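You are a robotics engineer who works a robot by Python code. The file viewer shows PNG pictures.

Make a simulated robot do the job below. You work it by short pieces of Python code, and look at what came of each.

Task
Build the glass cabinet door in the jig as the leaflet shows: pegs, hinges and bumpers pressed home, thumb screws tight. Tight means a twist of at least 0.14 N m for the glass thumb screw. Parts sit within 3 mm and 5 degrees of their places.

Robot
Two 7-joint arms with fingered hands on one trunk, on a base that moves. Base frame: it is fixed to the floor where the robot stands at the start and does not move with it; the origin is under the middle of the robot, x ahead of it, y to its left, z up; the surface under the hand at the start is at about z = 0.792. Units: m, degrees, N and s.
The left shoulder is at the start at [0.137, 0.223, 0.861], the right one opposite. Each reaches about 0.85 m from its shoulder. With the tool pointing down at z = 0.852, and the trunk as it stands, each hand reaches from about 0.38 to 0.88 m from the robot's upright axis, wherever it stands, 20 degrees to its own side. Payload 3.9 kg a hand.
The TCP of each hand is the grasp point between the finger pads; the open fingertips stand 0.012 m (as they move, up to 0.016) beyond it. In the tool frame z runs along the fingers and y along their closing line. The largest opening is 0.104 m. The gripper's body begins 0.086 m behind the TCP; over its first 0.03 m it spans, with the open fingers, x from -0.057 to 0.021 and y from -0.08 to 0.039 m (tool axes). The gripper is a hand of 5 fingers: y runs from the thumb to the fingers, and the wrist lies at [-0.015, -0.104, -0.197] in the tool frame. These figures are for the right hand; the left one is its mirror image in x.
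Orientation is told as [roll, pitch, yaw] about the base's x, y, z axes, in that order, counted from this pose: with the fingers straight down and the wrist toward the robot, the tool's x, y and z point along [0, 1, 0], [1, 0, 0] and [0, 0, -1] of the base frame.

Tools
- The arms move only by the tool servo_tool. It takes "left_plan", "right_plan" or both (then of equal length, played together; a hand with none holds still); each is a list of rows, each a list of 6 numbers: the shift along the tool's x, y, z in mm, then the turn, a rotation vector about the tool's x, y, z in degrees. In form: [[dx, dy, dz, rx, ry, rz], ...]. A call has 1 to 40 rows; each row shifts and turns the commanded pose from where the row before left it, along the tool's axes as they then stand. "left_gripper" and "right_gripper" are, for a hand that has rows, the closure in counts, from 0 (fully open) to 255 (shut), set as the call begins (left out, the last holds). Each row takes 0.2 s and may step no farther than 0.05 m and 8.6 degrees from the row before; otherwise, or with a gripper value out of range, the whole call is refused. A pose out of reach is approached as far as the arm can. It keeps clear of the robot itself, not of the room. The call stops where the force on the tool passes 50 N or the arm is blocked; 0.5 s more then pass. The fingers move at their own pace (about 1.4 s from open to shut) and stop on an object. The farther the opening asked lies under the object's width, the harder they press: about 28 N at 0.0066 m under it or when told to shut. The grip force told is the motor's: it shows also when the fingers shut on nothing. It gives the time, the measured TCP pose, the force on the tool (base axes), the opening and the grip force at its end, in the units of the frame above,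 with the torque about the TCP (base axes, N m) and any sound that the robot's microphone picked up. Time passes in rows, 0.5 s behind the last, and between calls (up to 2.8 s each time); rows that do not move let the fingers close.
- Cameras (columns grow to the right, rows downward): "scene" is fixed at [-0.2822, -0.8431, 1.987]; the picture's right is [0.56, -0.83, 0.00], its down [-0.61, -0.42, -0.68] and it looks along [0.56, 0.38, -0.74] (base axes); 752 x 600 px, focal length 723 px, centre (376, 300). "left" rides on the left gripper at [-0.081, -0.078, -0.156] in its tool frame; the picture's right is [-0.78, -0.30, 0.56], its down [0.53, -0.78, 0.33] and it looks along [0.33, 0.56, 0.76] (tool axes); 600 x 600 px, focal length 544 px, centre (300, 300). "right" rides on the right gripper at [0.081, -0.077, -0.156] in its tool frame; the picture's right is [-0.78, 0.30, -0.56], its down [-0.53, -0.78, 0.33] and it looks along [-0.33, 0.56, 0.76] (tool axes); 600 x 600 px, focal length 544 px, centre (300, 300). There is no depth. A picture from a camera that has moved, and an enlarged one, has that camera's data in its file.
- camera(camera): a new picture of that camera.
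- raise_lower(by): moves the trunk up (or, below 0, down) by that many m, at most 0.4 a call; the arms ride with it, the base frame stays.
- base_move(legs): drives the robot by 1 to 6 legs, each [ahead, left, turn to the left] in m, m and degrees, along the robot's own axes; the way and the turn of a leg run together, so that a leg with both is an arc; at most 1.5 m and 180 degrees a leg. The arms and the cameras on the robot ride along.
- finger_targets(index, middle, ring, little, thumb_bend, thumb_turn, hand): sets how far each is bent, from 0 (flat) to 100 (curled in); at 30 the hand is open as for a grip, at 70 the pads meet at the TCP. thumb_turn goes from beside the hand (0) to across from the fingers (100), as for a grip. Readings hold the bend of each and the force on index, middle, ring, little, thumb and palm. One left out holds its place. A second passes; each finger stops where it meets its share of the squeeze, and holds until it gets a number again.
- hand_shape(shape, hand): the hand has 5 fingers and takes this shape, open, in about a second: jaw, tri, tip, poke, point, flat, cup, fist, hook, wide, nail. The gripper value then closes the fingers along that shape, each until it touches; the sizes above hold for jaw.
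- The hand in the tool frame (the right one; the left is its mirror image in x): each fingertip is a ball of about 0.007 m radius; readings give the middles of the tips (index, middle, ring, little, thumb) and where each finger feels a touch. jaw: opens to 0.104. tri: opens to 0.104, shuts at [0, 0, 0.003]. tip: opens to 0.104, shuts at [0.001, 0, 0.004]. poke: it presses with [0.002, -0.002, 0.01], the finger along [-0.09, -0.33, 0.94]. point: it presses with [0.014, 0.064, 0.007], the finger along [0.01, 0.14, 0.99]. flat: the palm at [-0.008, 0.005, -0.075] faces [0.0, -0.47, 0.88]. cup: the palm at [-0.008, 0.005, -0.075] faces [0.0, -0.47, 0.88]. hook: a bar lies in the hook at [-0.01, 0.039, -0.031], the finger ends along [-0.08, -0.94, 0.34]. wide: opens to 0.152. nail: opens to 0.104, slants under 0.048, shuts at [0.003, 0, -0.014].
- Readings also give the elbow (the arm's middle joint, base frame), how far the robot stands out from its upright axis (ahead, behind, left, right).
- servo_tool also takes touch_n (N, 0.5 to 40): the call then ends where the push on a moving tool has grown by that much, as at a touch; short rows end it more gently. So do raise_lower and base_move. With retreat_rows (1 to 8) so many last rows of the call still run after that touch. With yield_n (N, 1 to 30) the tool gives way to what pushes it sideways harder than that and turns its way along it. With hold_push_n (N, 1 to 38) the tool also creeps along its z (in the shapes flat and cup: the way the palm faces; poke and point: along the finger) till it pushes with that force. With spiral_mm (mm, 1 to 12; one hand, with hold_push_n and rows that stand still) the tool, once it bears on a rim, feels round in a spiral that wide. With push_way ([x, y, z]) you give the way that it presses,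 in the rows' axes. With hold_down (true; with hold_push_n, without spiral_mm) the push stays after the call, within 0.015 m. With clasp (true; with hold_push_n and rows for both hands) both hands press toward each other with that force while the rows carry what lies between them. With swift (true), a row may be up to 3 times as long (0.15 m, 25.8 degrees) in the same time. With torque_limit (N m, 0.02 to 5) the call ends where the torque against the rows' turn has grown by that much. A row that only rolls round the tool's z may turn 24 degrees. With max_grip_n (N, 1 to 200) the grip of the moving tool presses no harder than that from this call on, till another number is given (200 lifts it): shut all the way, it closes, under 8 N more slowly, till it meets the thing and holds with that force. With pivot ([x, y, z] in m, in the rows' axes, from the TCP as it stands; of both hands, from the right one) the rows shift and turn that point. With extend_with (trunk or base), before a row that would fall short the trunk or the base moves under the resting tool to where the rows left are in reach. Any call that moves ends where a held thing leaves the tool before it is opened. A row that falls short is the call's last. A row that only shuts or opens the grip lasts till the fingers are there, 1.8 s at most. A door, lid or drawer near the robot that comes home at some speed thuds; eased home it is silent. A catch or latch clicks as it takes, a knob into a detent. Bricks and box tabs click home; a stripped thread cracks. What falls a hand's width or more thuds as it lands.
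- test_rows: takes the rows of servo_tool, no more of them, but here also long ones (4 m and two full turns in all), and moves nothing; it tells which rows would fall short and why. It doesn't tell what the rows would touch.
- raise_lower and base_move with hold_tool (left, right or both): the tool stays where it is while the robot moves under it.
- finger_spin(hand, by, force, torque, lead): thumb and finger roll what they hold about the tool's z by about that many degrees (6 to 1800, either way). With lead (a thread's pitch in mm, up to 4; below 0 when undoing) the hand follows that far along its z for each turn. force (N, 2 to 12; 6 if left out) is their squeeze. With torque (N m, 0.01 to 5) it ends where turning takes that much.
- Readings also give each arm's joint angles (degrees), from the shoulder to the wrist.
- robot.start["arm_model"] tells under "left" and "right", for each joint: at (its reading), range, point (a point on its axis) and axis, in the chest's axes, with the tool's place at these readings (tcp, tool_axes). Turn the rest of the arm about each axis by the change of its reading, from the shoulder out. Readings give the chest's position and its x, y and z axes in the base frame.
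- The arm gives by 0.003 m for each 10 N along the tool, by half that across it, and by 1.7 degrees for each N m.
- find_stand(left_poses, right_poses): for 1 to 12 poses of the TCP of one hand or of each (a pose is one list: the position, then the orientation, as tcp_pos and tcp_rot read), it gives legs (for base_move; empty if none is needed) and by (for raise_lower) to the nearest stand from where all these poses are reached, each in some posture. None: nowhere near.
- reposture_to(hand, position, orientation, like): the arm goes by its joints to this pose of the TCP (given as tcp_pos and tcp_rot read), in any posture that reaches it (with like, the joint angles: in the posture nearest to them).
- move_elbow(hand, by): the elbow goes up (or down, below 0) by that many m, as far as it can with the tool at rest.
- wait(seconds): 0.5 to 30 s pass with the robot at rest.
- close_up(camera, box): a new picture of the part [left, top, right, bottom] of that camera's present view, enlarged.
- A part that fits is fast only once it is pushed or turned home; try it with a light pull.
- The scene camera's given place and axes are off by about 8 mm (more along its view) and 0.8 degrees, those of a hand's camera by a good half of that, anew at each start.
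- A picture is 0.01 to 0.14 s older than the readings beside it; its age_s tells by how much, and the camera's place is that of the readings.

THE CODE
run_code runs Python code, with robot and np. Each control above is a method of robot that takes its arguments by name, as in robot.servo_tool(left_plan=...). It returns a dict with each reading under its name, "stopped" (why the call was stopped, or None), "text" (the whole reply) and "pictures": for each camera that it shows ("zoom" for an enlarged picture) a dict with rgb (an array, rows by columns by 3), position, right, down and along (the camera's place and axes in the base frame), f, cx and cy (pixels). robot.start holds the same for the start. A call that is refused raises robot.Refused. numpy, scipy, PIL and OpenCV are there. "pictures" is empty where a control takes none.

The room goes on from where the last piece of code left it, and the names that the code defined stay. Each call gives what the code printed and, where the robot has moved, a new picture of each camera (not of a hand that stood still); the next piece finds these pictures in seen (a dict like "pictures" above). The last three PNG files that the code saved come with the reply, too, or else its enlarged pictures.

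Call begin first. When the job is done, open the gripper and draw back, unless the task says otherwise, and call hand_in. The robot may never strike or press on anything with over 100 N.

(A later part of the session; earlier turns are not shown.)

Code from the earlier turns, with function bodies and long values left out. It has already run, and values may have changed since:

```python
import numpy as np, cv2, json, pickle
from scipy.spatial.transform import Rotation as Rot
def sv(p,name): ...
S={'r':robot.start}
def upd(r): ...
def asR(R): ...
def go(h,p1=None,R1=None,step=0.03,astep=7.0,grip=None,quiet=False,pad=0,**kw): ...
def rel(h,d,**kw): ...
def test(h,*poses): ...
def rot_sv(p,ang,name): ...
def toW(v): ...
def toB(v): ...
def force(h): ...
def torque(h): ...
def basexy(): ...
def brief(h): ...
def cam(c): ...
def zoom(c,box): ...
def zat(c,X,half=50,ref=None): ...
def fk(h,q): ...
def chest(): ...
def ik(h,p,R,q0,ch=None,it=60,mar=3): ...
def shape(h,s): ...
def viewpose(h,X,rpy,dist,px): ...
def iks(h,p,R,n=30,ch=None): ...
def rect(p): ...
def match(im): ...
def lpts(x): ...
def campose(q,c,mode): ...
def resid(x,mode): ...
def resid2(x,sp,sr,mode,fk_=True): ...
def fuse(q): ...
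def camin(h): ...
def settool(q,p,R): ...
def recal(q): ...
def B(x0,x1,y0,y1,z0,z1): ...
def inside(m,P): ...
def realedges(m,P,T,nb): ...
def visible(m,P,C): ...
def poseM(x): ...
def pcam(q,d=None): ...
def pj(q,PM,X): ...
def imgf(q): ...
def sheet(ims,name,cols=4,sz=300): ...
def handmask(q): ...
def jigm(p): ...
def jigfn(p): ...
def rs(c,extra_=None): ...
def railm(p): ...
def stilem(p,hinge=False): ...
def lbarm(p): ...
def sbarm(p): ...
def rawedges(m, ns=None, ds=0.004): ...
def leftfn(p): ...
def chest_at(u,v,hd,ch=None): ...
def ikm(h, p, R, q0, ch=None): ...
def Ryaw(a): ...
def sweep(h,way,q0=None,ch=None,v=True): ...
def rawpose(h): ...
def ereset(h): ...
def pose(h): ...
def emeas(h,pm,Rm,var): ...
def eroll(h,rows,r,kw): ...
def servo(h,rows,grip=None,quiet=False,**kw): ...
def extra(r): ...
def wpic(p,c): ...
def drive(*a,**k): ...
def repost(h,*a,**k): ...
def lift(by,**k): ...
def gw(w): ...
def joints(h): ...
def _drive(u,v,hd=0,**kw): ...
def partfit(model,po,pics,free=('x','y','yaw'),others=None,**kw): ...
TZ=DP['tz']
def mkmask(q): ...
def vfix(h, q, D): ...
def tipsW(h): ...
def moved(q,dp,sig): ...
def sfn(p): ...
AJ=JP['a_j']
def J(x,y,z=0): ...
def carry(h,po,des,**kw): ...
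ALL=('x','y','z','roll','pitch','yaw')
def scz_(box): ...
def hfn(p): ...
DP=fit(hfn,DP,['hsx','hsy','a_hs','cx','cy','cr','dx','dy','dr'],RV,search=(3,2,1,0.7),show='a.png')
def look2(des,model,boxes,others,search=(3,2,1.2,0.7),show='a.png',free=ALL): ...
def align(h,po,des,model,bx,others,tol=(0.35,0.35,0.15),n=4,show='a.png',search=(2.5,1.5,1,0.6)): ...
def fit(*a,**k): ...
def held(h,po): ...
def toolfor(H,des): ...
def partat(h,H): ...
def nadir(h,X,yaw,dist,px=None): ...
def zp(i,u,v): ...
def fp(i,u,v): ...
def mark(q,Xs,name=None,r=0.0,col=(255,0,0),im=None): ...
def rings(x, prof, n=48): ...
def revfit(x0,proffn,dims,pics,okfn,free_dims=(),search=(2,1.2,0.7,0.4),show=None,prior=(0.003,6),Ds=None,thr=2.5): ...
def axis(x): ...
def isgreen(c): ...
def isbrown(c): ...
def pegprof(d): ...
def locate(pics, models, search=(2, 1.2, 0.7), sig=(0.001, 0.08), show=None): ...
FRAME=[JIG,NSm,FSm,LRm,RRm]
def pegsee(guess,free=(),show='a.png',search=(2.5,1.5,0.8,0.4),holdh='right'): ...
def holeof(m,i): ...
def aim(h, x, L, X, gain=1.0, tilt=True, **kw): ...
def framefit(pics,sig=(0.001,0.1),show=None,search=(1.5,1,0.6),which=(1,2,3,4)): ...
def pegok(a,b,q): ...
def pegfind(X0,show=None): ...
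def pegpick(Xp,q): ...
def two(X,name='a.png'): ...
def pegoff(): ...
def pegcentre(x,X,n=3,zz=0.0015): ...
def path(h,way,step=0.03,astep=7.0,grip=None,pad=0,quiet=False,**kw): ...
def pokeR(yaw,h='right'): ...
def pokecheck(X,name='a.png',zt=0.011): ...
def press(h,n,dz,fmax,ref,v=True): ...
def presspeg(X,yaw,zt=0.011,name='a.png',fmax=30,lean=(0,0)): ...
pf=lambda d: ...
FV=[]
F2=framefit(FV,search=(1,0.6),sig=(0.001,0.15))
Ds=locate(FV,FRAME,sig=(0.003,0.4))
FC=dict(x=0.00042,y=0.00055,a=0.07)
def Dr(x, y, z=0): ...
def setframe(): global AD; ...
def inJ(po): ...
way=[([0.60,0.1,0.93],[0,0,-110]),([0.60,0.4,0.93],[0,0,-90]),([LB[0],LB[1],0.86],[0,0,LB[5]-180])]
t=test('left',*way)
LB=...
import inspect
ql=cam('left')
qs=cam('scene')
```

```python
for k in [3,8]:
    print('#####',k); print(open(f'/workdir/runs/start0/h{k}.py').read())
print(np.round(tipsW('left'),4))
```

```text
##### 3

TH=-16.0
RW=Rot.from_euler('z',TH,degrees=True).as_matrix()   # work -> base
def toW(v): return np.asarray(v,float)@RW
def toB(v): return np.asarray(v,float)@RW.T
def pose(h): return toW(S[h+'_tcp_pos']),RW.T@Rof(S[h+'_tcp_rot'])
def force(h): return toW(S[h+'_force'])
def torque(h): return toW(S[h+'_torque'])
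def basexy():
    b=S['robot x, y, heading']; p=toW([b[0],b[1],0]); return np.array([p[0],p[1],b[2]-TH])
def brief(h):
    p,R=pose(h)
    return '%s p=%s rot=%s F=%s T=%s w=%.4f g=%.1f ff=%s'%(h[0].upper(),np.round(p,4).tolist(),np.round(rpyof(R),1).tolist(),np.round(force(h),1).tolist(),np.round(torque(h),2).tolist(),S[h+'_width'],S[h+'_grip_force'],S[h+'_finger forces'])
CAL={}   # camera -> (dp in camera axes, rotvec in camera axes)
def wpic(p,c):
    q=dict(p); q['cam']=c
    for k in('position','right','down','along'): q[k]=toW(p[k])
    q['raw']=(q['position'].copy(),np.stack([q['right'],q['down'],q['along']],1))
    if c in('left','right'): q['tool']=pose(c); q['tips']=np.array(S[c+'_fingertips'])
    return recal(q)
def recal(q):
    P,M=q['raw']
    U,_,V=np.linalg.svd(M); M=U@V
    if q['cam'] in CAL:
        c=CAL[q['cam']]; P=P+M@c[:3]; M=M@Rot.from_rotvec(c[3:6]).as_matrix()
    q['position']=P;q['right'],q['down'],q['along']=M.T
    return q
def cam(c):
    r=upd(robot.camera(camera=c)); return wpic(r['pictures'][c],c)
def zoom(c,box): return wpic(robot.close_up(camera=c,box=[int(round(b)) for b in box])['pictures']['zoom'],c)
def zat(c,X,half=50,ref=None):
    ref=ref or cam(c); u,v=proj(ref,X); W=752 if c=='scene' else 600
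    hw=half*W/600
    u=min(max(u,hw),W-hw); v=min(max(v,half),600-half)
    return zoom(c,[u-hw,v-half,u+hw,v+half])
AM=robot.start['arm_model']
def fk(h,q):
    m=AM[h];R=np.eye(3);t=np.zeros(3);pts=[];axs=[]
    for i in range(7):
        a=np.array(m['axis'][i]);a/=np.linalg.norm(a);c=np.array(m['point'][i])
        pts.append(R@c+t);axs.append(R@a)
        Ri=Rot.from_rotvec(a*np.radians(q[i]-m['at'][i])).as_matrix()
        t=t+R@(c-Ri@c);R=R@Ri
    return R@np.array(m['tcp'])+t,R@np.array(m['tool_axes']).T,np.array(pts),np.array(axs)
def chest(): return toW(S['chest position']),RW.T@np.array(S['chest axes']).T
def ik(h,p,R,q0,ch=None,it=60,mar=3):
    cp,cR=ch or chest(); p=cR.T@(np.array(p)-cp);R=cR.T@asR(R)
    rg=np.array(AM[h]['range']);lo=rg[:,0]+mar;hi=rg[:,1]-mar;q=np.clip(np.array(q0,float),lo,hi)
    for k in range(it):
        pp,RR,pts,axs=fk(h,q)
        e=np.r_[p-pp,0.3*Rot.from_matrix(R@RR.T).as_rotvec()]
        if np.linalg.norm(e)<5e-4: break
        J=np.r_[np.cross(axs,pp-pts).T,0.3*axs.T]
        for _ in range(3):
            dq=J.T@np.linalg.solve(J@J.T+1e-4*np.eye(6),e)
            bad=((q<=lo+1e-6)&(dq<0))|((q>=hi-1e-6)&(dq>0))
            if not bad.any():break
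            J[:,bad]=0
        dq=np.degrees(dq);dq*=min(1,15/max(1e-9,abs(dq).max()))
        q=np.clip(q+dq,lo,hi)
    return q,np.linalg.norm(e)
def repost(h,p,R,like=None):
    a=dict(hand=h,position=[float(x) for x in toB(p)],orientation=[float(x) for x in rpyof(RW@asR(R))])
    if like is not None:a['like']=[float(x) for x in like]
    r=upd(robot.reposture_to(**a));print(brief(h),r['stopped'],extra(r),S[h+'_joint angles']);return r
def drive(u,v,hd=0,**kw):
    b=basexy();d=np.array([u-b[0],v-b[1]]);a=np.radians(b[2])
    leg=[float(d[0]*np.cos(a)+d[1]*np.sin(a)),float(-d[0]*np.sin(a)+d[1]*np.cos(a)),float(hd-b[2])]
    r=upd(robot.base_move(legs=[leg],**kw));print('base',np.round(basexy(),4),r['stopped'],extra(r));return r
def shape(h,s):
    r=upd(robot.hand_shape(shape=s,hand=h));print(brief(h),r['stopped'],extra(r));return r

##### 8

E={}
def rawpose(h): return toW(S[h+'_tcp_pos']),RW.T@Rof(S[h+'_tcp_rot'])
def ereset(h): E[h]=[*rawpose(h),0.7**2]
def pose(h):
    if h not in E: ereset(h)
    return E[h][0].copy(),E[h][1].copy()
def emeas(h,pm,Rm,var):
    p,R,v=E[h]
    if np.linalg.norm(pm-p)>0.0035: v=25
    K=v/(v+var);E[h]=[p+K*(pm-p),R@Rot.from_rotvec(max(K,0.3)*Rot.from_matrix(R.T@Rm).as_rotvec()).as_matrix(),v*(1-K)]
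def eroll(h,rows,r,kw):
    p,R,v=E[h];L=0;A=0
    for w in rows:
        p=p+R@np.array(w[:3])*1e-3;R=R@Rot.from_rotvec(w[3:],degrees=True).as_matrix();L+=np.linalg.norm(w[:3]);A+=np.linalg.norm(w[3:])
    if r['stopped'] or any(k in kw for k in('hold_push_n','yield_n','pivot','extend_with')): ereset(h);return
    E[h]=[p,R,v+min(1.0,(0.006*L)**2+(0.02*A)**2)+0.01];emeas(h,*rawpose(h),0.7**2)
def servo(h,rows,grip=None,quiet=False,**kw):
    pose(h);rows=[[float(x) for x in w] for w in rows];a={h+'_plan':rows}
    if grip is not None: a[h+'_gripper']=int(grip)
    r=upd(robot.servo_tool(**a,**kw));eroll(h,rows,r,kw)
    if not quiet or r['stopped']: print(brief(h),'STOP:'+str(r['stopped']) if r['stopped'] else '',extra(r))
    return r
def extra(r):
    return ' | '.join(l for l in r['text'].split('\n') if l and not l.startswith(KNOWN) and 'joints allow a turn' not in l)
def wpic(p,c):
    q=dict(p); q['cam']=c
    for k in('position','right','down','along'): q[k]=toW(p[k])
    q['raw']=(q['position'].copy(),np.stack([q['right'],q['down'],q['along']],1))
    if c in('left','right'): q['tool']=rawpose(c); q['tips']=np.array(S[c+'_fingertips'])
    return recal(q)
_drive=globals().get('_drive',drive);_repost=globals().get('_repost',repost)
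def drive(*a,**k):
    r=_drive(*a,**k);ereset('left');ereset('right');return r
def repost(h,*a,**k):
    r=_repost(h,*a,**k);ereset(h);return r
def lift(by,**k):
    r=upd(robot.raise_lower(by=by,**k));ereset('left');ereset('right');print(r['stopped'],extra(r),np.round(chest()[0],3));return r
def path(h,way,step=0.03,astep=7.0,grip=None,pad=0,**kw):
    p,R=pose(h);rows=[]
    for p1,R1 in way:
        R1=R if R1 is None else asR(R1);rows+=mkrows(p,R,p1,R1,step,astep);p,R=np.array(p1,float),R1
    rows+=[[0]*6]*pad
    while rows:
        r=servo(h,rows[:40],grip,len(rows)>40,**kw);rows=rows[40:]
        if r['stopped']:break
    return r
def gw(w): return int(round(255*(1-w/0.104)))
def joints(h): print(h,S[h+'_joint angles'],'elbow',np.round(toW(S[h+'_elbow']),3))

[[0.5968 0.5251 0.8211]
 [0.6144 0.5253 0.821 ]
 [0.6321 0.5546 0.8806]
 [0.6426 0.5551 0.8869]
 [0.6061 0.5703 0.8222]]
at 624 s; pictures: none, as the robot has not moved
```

```python
h='left'
p,R=pose(h)
go(h,[0.6074,0.5482,0.799],[0,0,-90.5],step=0.008,pad=2)
r=rel(h,[0,0,-0.008],step=0.001,touch_n=3)
print(np.round(tipsW(h),4))
q=cam('left');z=zat('left',[0.6074,0.548,0.79],100,q);sheet([q,z],'a.png',2,600)
```

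```text
L p=[0.6073, 0.5485, 0.7985] rot=[-0.0, 0.0, -90.5] F=[0.5, -0.1, -0.2] T=[0.02, 0.04, 0.0] w=0.0302 g=0.0 ff=[0.1, 0.1, 0.1, 0.0, 0.0, 0.0]  
L p=[0.6091, 0.5469, 0.7923] rot=[0.0, 0.1, -90.6] F=[0.1, -0.1, 0.6] T=[0.0, 0.02, 0.0] w=0.0307 g=0.1 ff=[0.0, 0.0, 0.0, 0.1, 0.4, 0.0] STOP:stopped in row 8 (left hand): the force on the tool changed by as much as was asked; the commanded pose now lies on the row's line, as far along as the tool got stopped in row 8 (left hand): the force on the tool changed by as much as was asked; the commanded pose now lies on the row's line, as far along as the tool got
[[0.5992 0.5245 0.7881]
 [0.6168 0.5246 0.788 ]
 [0.6346 0.5538 0.8475]
 [0.6451 0.5543 0.8538]
 [0.6088 0.5697 0.7891]]
at 630 s; pictures: scene, left, a.png
```

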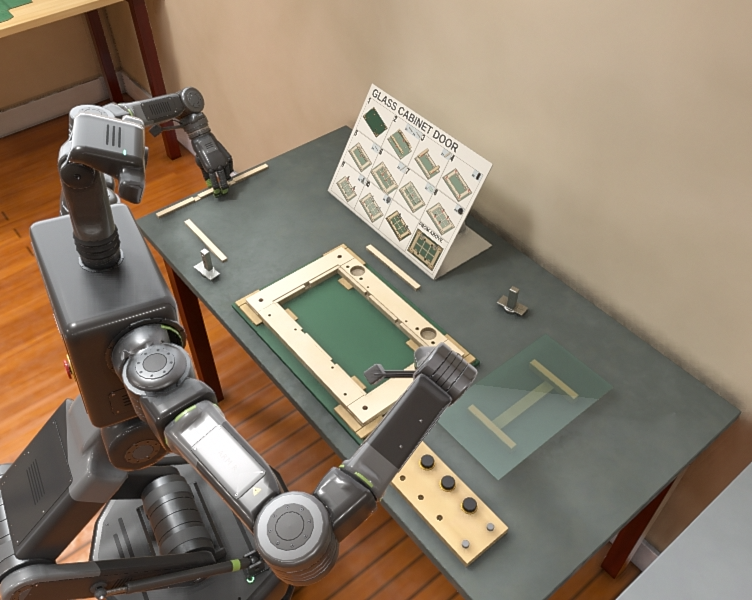

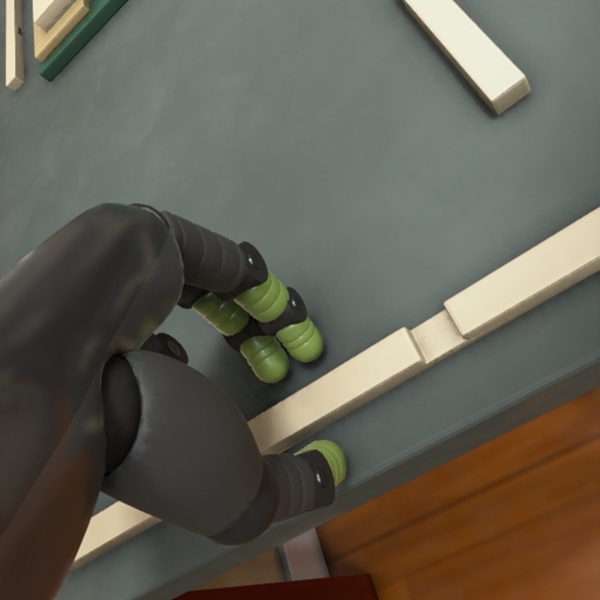

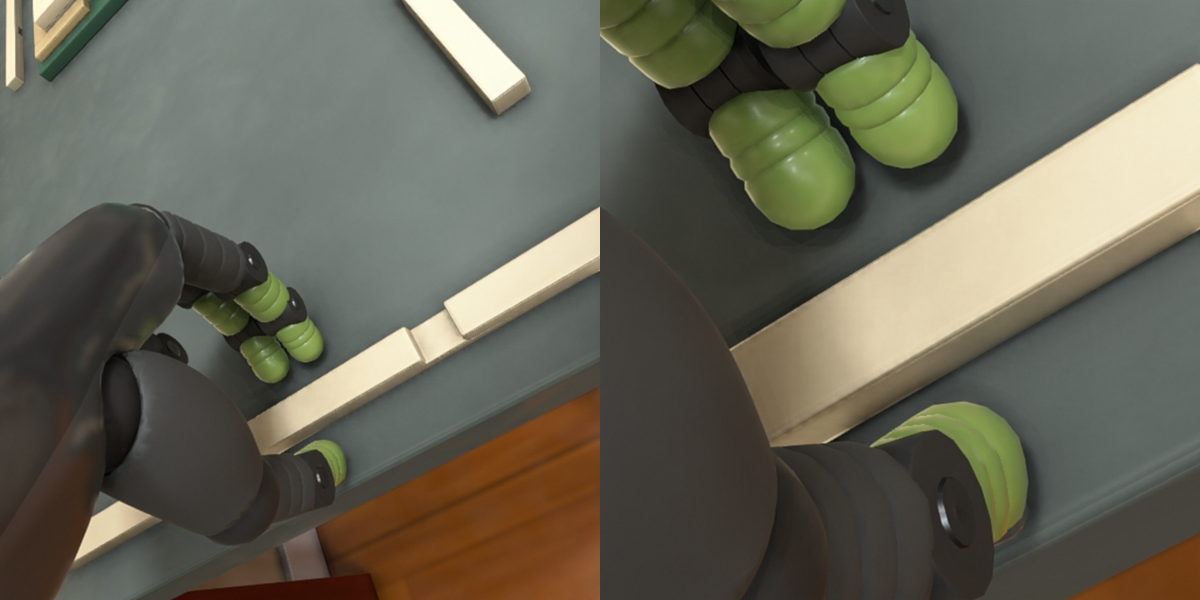

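```python
r=servo(h,[[0]*6]*6,grip=255,max_grip_n=10)
print(np.round(tipsW(h),4))
r=rel(h,[0,0,0.012],step=0.003,pad=2)
q=cam('left');z=zat('left',pose(h)[0],100,q);sheet([q,z],'a.png',2,600)
print(np.round(S['left_fingertips'],4))
```

```text
L p=[0.609, 0.5469, 0.7922] rot=[0.0, 0.1, -90.6] F=[0.5, 0.5, 0.8] T=[0.06, -0.0, 0.0] w=0.0097 g=9.7 ff=[4.8, 5.0, 0.0, 0.1, 10.8, 0.1]  
[[0.6    0.5373 0.7882]
 [0.6179 0.5369 0.7887]
 [0.6346 0.5537 0.8521]
 [0.6454 0.5531 0.8576]
 [0.6092 0.5612 0.7898]]
L p=[0.6088, 0.5471, 0.8041] rot=[0.0, 0.1, -90.6] F=[-0.6, 0.3, 0.6] T=[-0.02, 0.01, -0.01] w=0.0084 g=10.5 ff=[4.7, 5.2, 0.0, 0.0, 9.8, 0.1]  
[[-0.0081  0.0098  0.0042]
 [ 0.009   0.0099  0.0035]
 [ 0.0258 -0.0049 -0.0654]
 [ 0.0374 -0.0059 -0.0698]
 [ 0.     -0.0143  0.0025]]
at 636 s; pictures: scene, left, a.png
```

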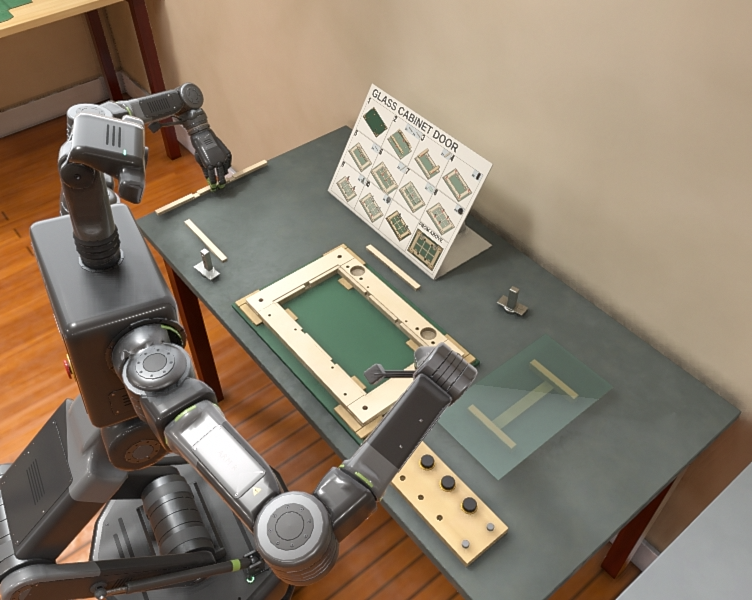

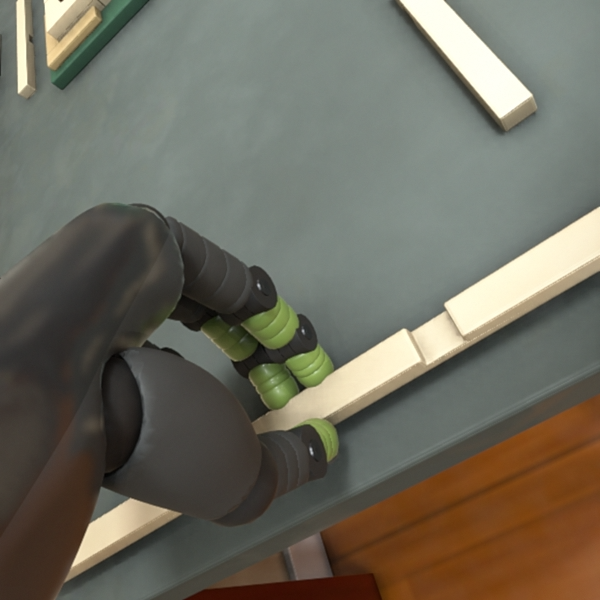

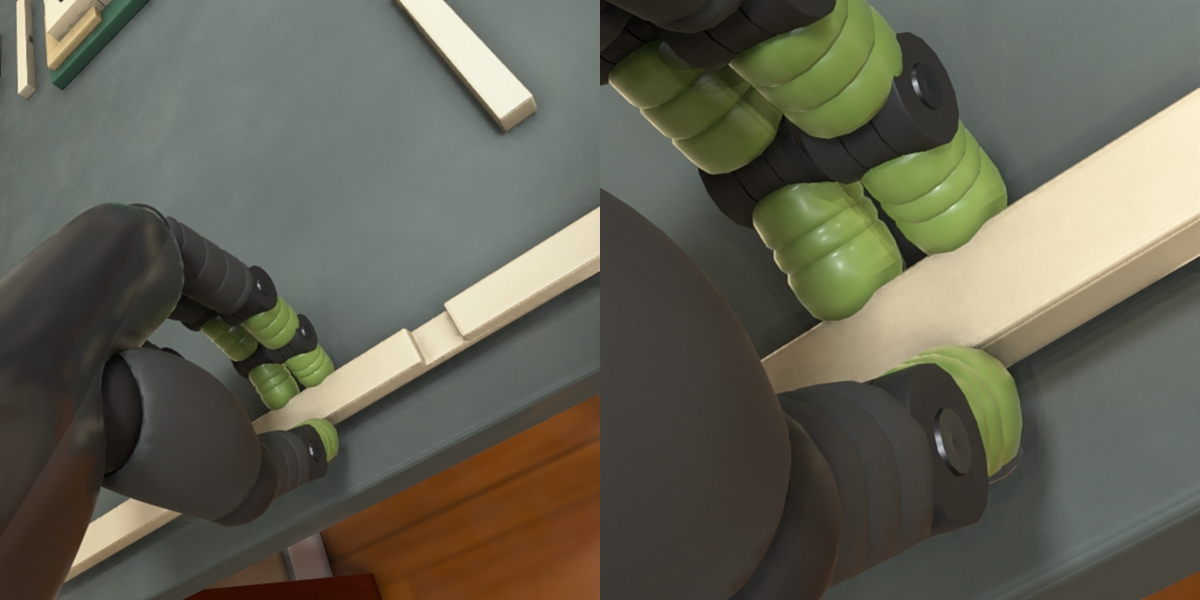

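```python
LM=lbarm(DP)
po=[0.6074,0.5490,0.7936,0,0,89.5]
po,D=partfit(LM,po,[cam('left'),scz_([140,140,290,240])],free=ALL,search=(3,2,1.2,0.7),show='a.png');print(np.round(po,4))
HB=held(h,po);print(np.round(HB[0]*1e3,2))
r=go(h,[0.61,0.50,0.812],None,step=0.01,pad=2)
po=partat(h,HB)
po,D=partfit(LM,po,[cam('left'),scz_([140,140,290,250])],free=ALL,search=(3,2,1.2,0.7),show='b.png');print(np.round(po,4))
HB=held(h,po);print(np.round(HB[0]*1e3,2),np.round(S['left_fingertips'],4))
```

```text
[ 0.6074  0.55    0.7934 -0.1548 -1.9886 90.1773]
[-1.45 -2.93 10.72]
L p=[0.609, 0.4997, 0.812] rot=[0.0, 0.1, -90.6] F=[0.0, 0.0, -0.4] T=[0.0, 0.03, -0.01] w=0.0083 g=10.2 ff=[4.4, 5.0, 0.0, 0.0, 9.6, 0.0]  
[ 0.6073  0.5039  0.8003 -1.1057  0.453  89.8114]
[-1.75 -4.17 11.69] [[-0.0096  0.0086  0.0039]
 [ 0.0088  0.0098  0.0037]
 [ 0.025  -0.0034 -0.0649]
 [ 0.0364 -0.0051 -0.0713]
 [ 0.     -0.0143  0.0025]]
at 642 s; pictures: scene, left, a.png, b.png
```

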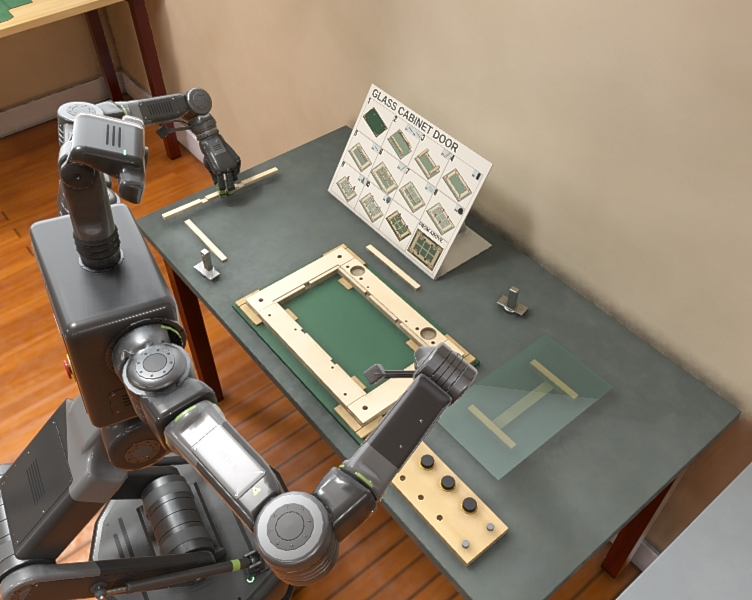

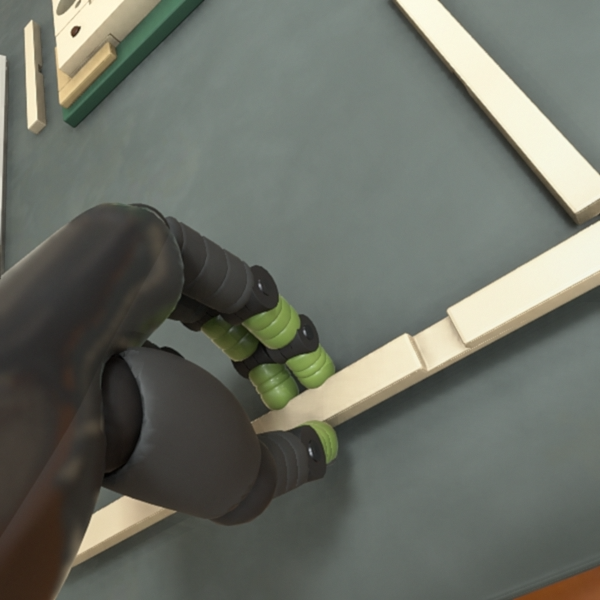

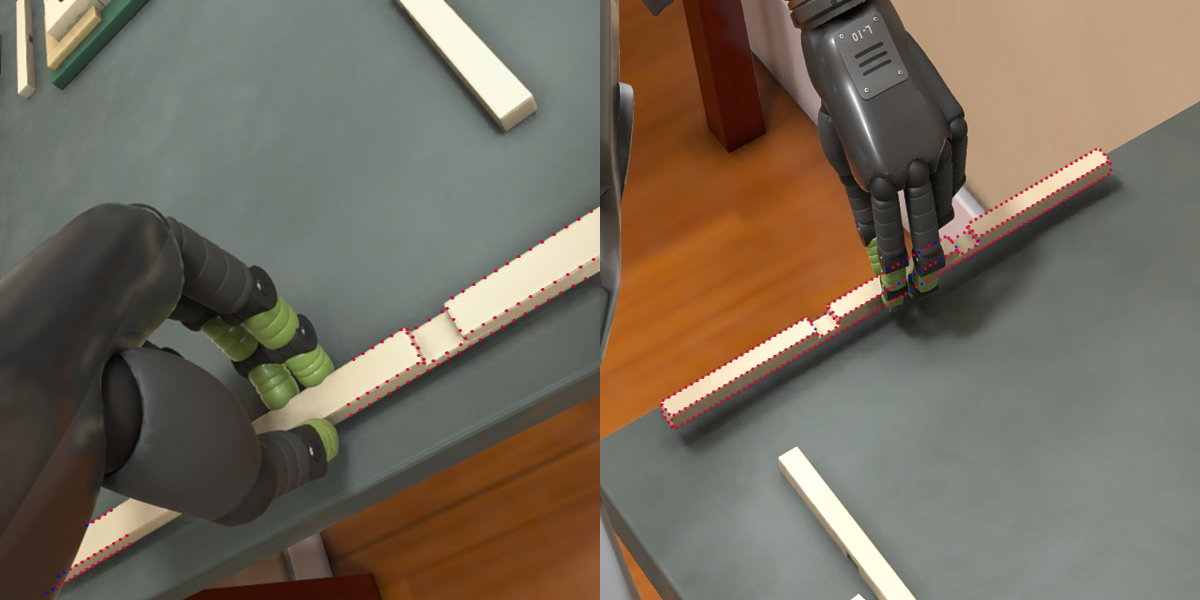

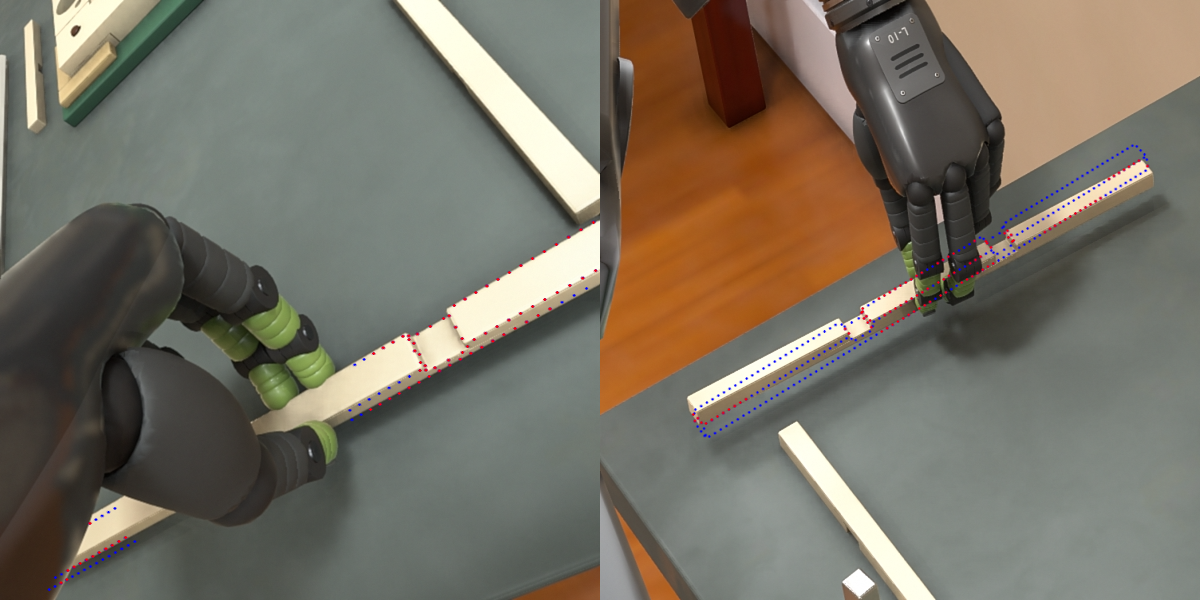

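```python
q=cam('left');z1=zat('left',pose(h)[0],100,q)
r=go(h,[0.609,0.4997,0.798],None,step=0.004,quiet=True)
r=rel(h,[0,0,-0.008],step=0.001,touch_n=2.5,quiet=True)
r=servo(h,[[0]*6]*3,grip=gw(0.026))
q=cam('left');z2=zat('left',pose(h)[0],100,q);sheet([z1,z2],'b.png',2,600)
best=None
po,D=partfit(LM,[0.6073,0.503,TZ,0,0,87.8],[q,scz_([140,140,290,250])],search=(5,3,2,1.2,0.7),show='a.png');print(np.round(po,4))
```

```text
L p=[0.6076, 0.4993, 0.7926] rot=[0.0, 0.0, -90.6] F=[-0.9, 0.8, 0.6] T=[-0.0, 0.01, 0.01] w=0.0084 g=9.5 ff=[5.1, 5.0, 0.1, 0.0, 10.3, 0.1] STOP:stopped in row 8 (left hand): the force on the tool changed by as much as was asked; the commanded pose now lies on the row's line, as far along as the tool got stopped in row 8 (left hand): the force on the tool changed by as much as was asked; the commanded pose now lies on the row's line, as far along as the tool got
L p=[0.6075, 0.4992, 0.7927] rot=[0.0, 0.1, -90.6] F=[-0.5, -0.2, 0.6] T=[0.03, 0.02, 0.0] w=0.0256 g=0.0 ff=[0.0, 0.1, 0.0, 0.0, 0.4, 0.1]  
[ 0.6069  0.5021  0.7816  0.      0.     89.146 ]
at 652 s; pictures: scene, left, b.png, a.png
```

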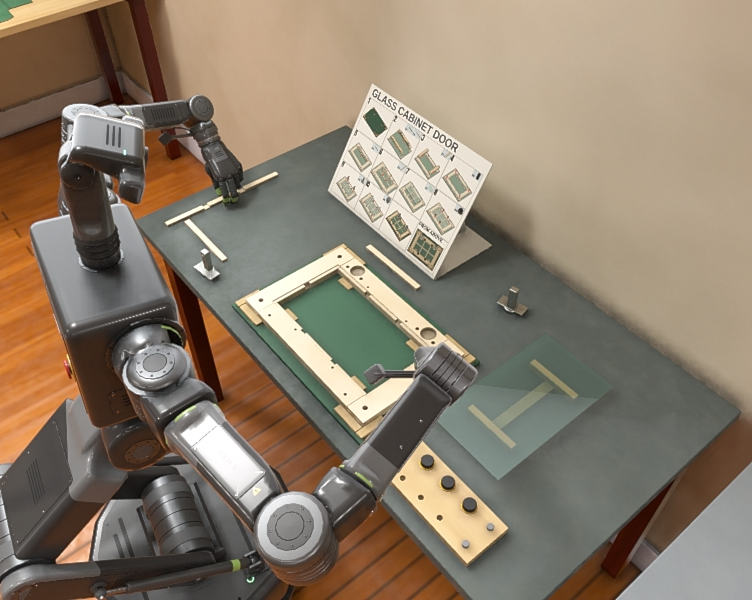

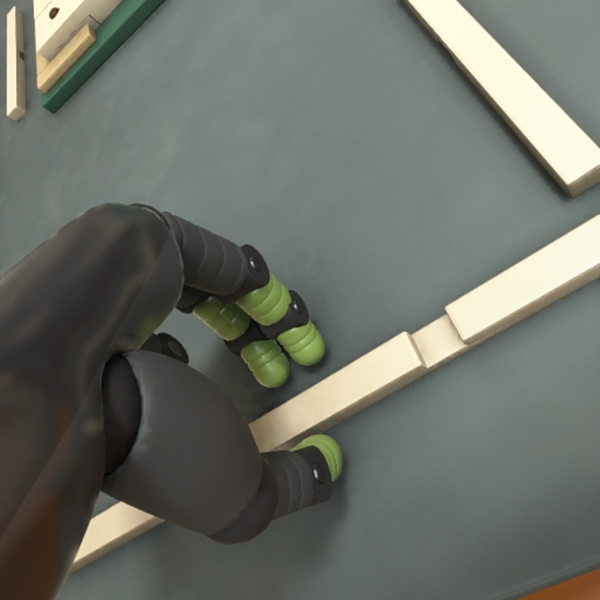

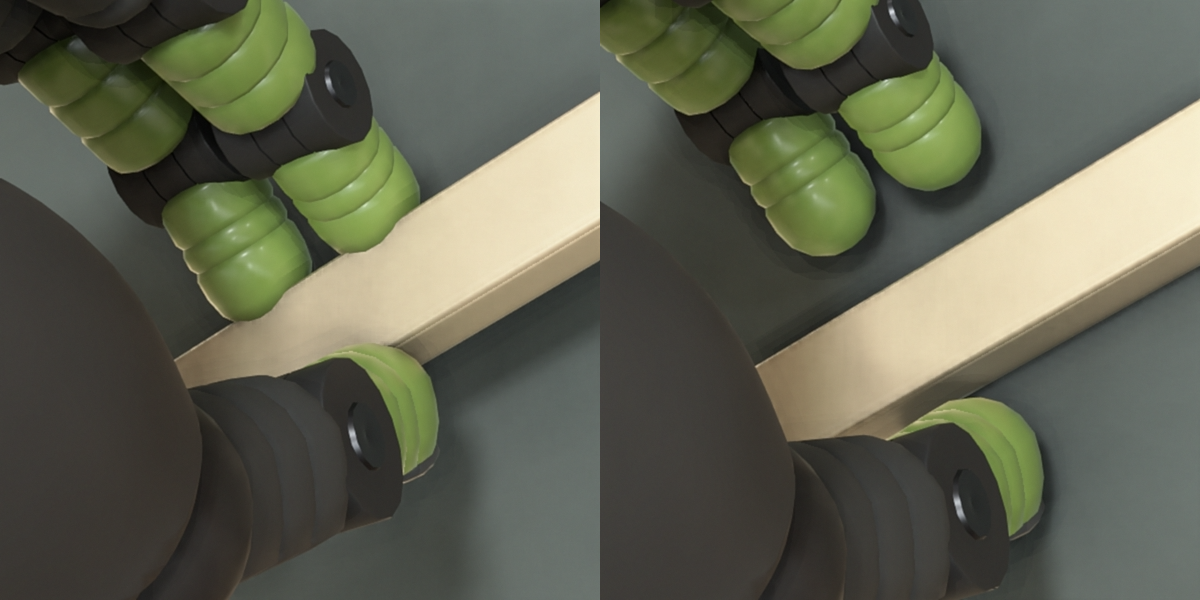

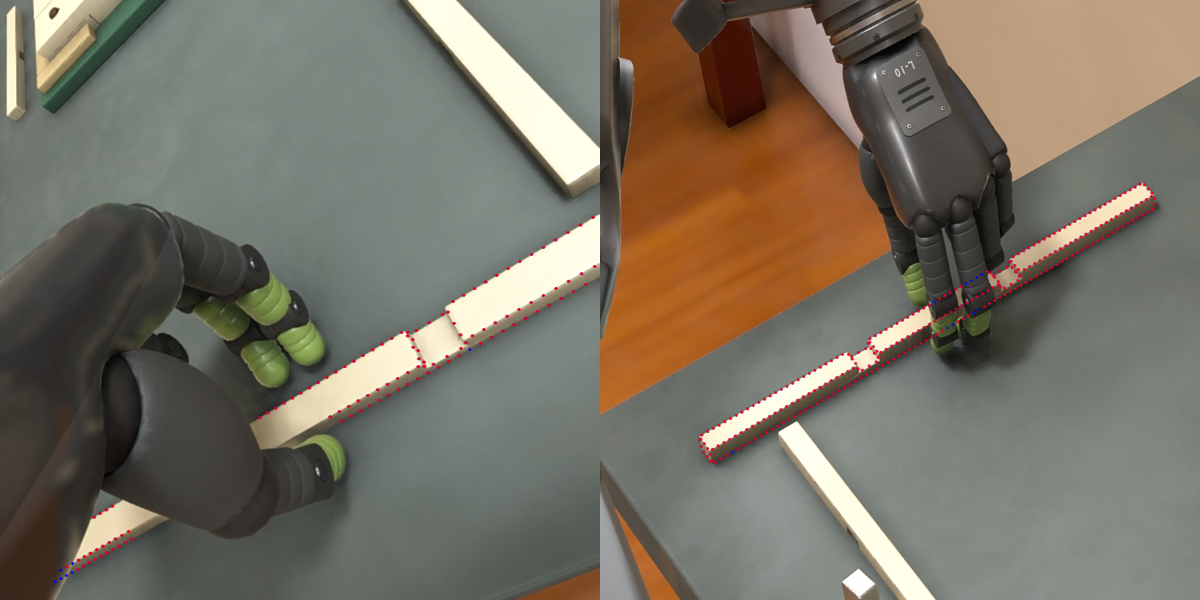

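```python
LB=list(po)
rel(h,[0,0,0.025],step=0.008,quiet=True)
shape(h,'nail')
r=servo(h,[[0]*6]*6,grip=gw(0.026))
print(np.round(S['left_fingertips'],4))
q=cam('left');z1=zat('left',pose(h)[0]+[0,0,0.012],100,q);z2=scz_([190,150,270,214]);sheet([z1,z2],'a.png',2,600)
```

```text
L p=[0.6075, 0.4995, 0.8176] rot=[0.0, 0.1, -90.6] F=[-0.6, 0.7, -0.3] T=[0.02, -0.02, 0.0] w=0.0974 g=0.1 ff=[0.0, 0.0, 0.1, 0.1, 0.1, 0.1] None 
L p=[0.6076, 0.4996, 0.8174] rot=[0.0, 0.0, -90.6] F=[-0.1, -0.5, 0.4] T=[-0.02, 0.01, 0.0] w=0.0265 g=0.1 ff=[0.1, 0.1, 0.0, 0.0, 0.0, 0.0]  
[[-0.0021  0.0198 -0.0139]
 [ 0.0086 -0.0042 -0.0472]
 [ 0.0249 -0.0073 -0.0558]
 [ 0.0354 -0.0084 -0.0622]
 [-0.0021 -0.0205 -0.0149]]
at 661 s; pictures: scene, left, a.png
```

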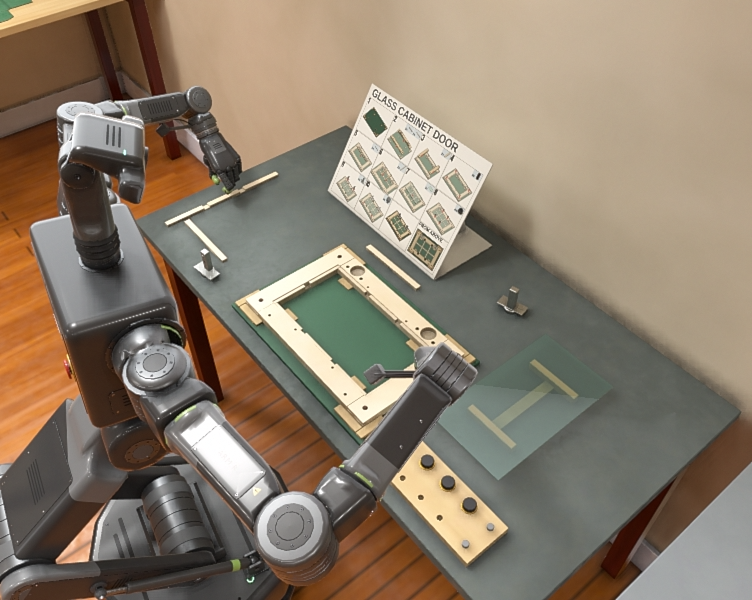

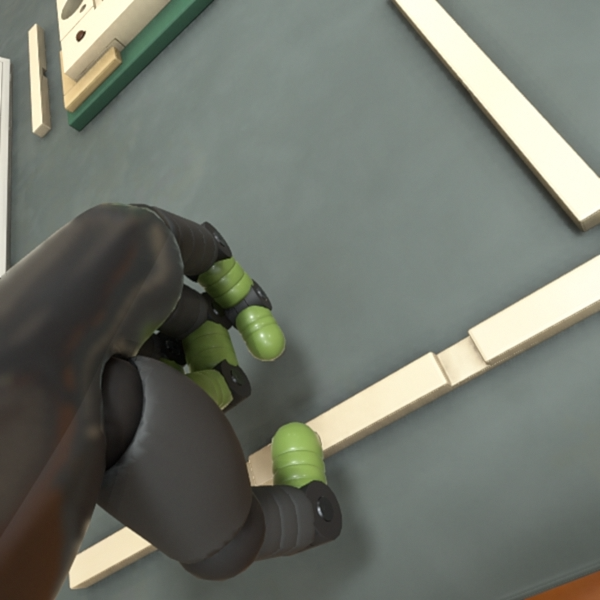

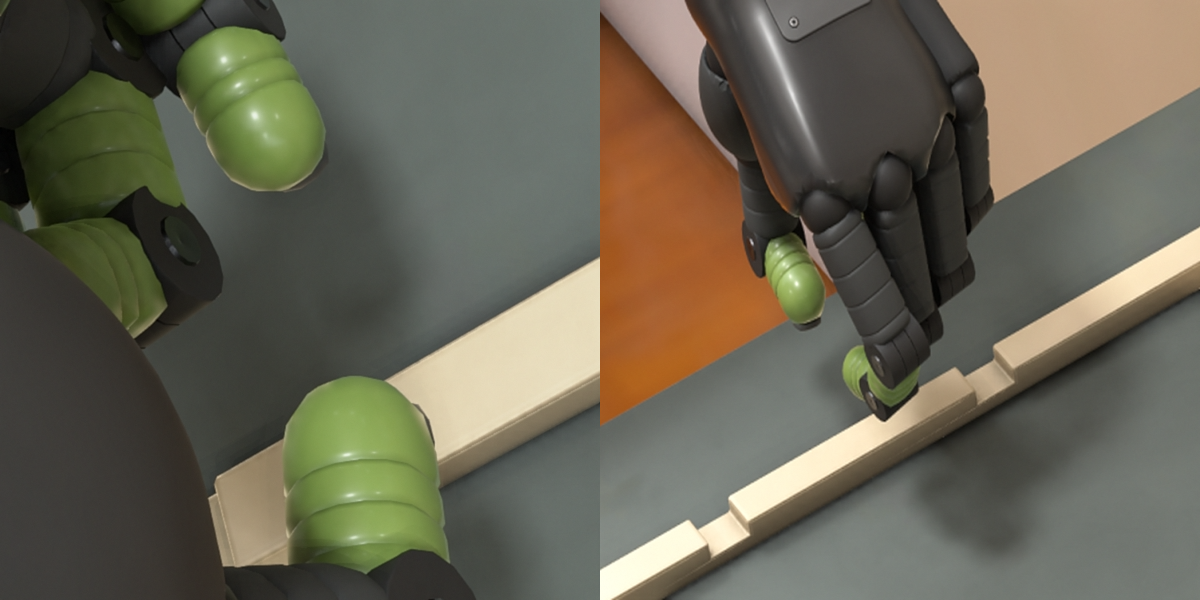

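```python
shape(h,'tri')
r=servo(h,[[0]*6]*6,grip=gw(0.026))
t=test(h,([0.65,0.36,0.845],[0,0,-90]),([0.65,0.36,0.845],[0,0,0]),([0.58,-0.07,0.845],[0,0,0]),([0.58,-0.07,0.81],[0,0,0]));print(t['text'] if t else t)
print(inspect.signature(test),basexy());joints('left');joints('right')
```

```text
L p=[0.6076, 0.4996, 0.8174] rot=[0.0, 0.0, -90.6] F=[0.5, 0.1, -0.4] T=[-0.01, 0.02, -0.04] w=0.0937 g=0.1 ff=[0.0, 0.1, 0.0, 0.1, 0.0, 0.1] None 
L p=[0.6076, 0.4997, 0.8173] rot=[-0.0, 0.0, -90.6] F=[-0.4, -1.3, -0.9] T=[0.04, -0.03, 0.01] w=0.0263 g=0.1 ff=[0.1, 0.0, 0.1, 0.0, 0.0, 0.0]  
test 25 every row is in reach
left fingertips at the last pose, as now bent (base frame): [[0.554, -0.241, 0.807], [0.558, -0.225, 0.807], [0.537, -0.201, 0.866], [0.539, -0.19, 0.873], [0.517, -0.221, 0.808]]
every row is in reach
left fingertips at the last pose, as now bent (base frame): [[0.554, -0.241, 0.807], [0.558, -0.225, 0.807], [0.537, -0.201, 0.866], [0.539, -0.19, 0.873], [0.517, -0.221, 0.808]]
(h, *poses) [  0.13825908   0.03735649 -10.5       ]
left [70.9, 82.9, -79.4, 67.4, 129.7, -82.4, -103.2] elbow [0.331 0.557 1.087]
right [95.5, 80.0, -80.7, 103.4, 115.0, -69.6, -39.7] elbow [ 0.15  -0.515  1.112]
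at 667 s; pictures: scene
```

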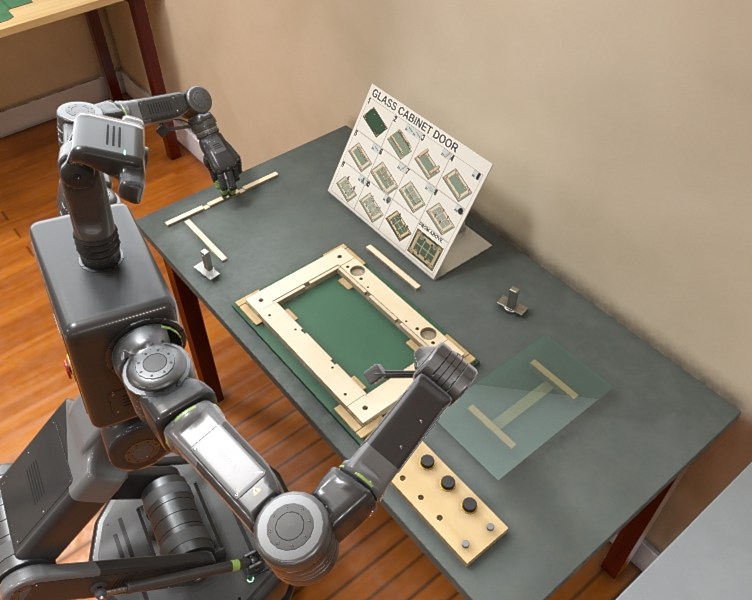

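```python
q=cam('left');po,D=partfit(LM,LB,[q],search=(3,2,1.2,0.7));print(np.round(po,4));vfix(h,q,D[0] if np.ndim(D)>1 else D)
go(h,[po[0],po[1]-0.0005,0.797],[0,0,po[5]-180],step=0.006,pad=2,quiet=True)
r=rel(h,[0,0,-0.007],step=0.001,touch_n=3,quiet=True)
r=servo(h,[[0]*6]*8,grip=255,max_grip_n=7,hold_push_n=3)
print(np.round(S['left_fingertips'],4))
r=rel(h,[0,0,0.012],step=0.003,pad=2)
def inhand(h,model,po,extra_pics=(),show='a.png',search=(3,2,1.2,0.7),others=None):
    q=cam(h);po,D=partfit(model,po,[q]+list(extra_pics),free=ALL,search=search,show=show,others=others)
    H=held(h,po);print(np.round(po,4),'in hand',np.round(H[0]*1e3,2),np.round(S[h+'_fingertips'],4)[[0,1,4]].tolist());return po,H
po,HB=inhand(h,LM,[po[0],po[1],pose(h)[0][2]-0.0105,0,0,po[5]],[scz_([140,140,290,250])])
```

```text
[ 0.6071  0.5026  0.7816  0.      0.     89.1325]
L p=[0.6073, 0.5029, 0.7914] rot=[0.0, 0.0, -90.6] F=[0.7, 0.1, 0.4] T=[-0.03, -0.02, 0.0] w=0.0263 g=0.0 ff=[0.2, 0.0, 0.0, 0.1, 0.1, 0.1] STOP:stopped in row 7 (left hand): the force on the tool changed by as much as was asked; the commanded pose now lies on the row's line, as far along as the tool got stopped in row 7 (left hand): the force on the tool changed by as much as was asked; the commanded pose now lies on the row's line, as far along as the tool got
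L p=[0.6082, 0.5017, 0.7923] rot=[-0.1, -0.1, -90.6] F=[-1.5, -1.0, 3.1] T=[-0.05, 0.04, -0.01] w=0.0079 g=6.6 ff=[6.8, 3.0, 0.0, 0.1, 7.1, 0.1]  
[[-0.0088  0.0099  0.0046]
 [ 0.0091  0.0108  0.0043]
 [ 0.0248 -0.0058 -0.0642]
 [ 0.0362 -0.0063 -0.0699]
 [-0.0005 -0.014   0.0032]]
L p=[0.609, 0.5014, 0.8039] rot=[-0.0, -0.0, -90.6] F=[-0.2, -0.5, -0.6] T=[-0.02, -0.01, -0.01] w=0.0078 g=6.9 ff=[4.0, 3.0, 0.0, 0.0, 7.1, 0.0]  
[ 0.6088  0.5038  0.7913 -0.0203 -0.7228 88.4112] in hand [-0.24 -2.47 12.63] [[-0.0088, 0.0099, 0.0046], [0.0091, 0.0108, 0.0043], [-0.0005, -0.014, 0.0032]]
at 678 s; pictures: scene, left, a.png
```

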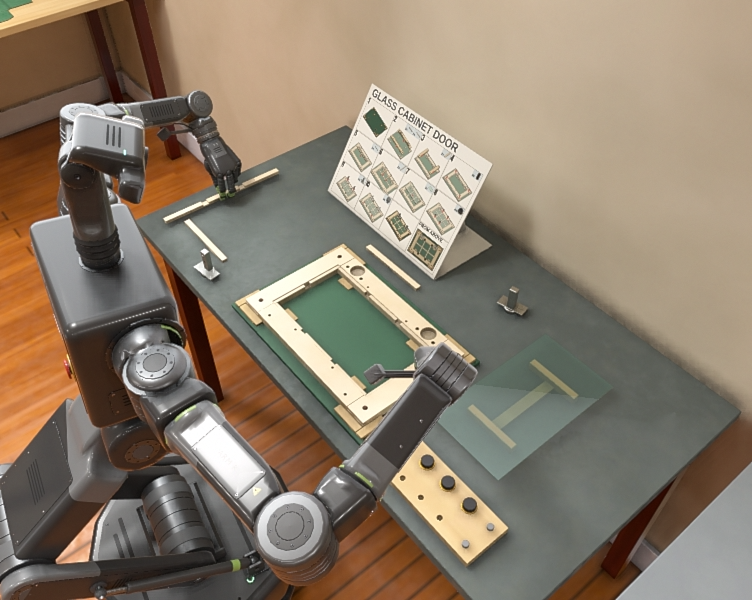

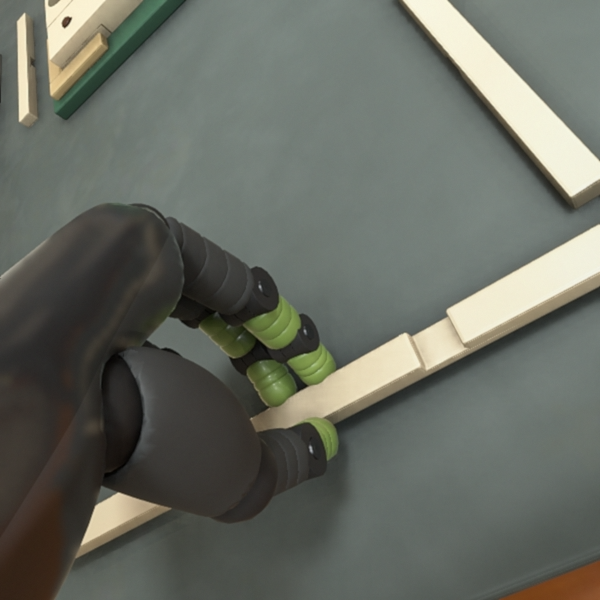

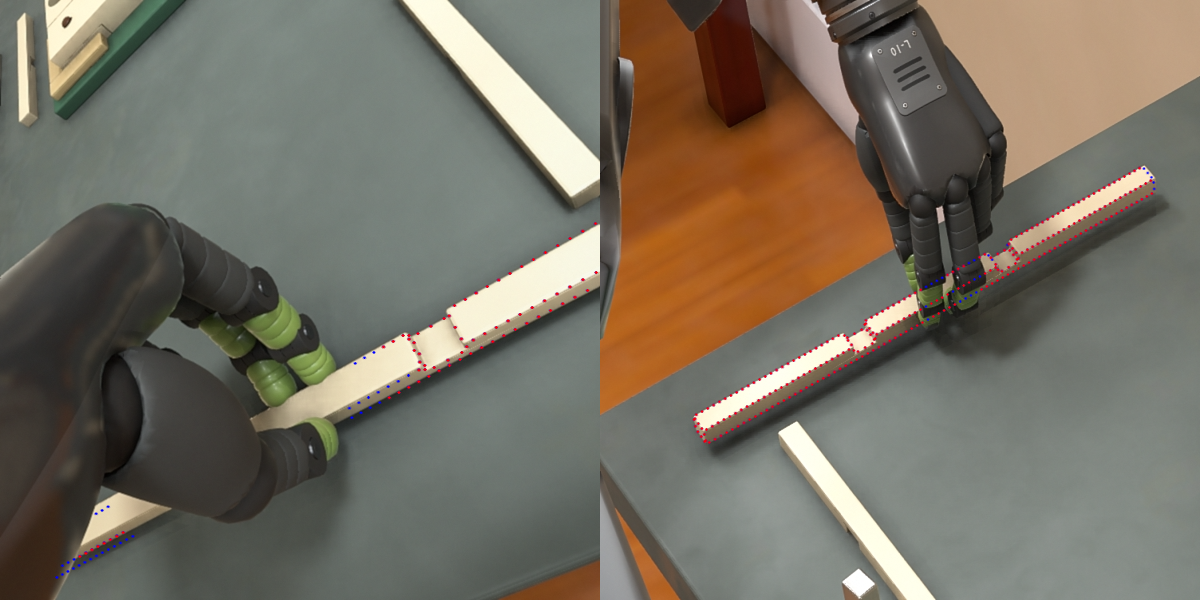

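```python
for dy in (-1.5,):
    p0=list(po);p0[5]+=dy;p0[2]+=0.001
    po,HB=inhand(h,LM,p0,[scz_([140,140,290,250])],search=(5,3,2,1.2,0.7))
r=rel(h,[0.02,-0.03,0.012],step=0.01,pad=2)
po,HB=inhand(h,LM,partat(h,HB),[scz_([150,140,300,250])],search=(5,3,2,1.2,0.7),show='b.png')
```

```text
[ 0.6084  0.5037  0.7937  0.8226 -0.622  88.2134] in hand [-0.63 -2.34 10.17] [[-0.0088, 0.0099, 0.0046], [0.0091, 0.0108, 0.0043], [-0.0005, -0.014, 0.0032]]
L p=[0.6283, 0.4719, 0.8156] rot=[-0.0, 0.0, -90.6] F=[1.1, 1.2, -0.1] T=[0.02, -0.05, 0.02] w=0.0078 g=7.2 ff=[4.2, 2.8, 0.0, 0.0, 7.0, 0.1]  
[ 0.6276  0.4756  0.8056  1.5063 -3.5621 87.6353] in hand [-0.69 -3.72 10.  ] [[-0.0092, 0.0093, 0.0046], [0.0091, 0.0108, 0.0043], [-0.0005, -0.014, 0.0032]]
at 684 s; pictures: scene, left, a.png, b.png
```

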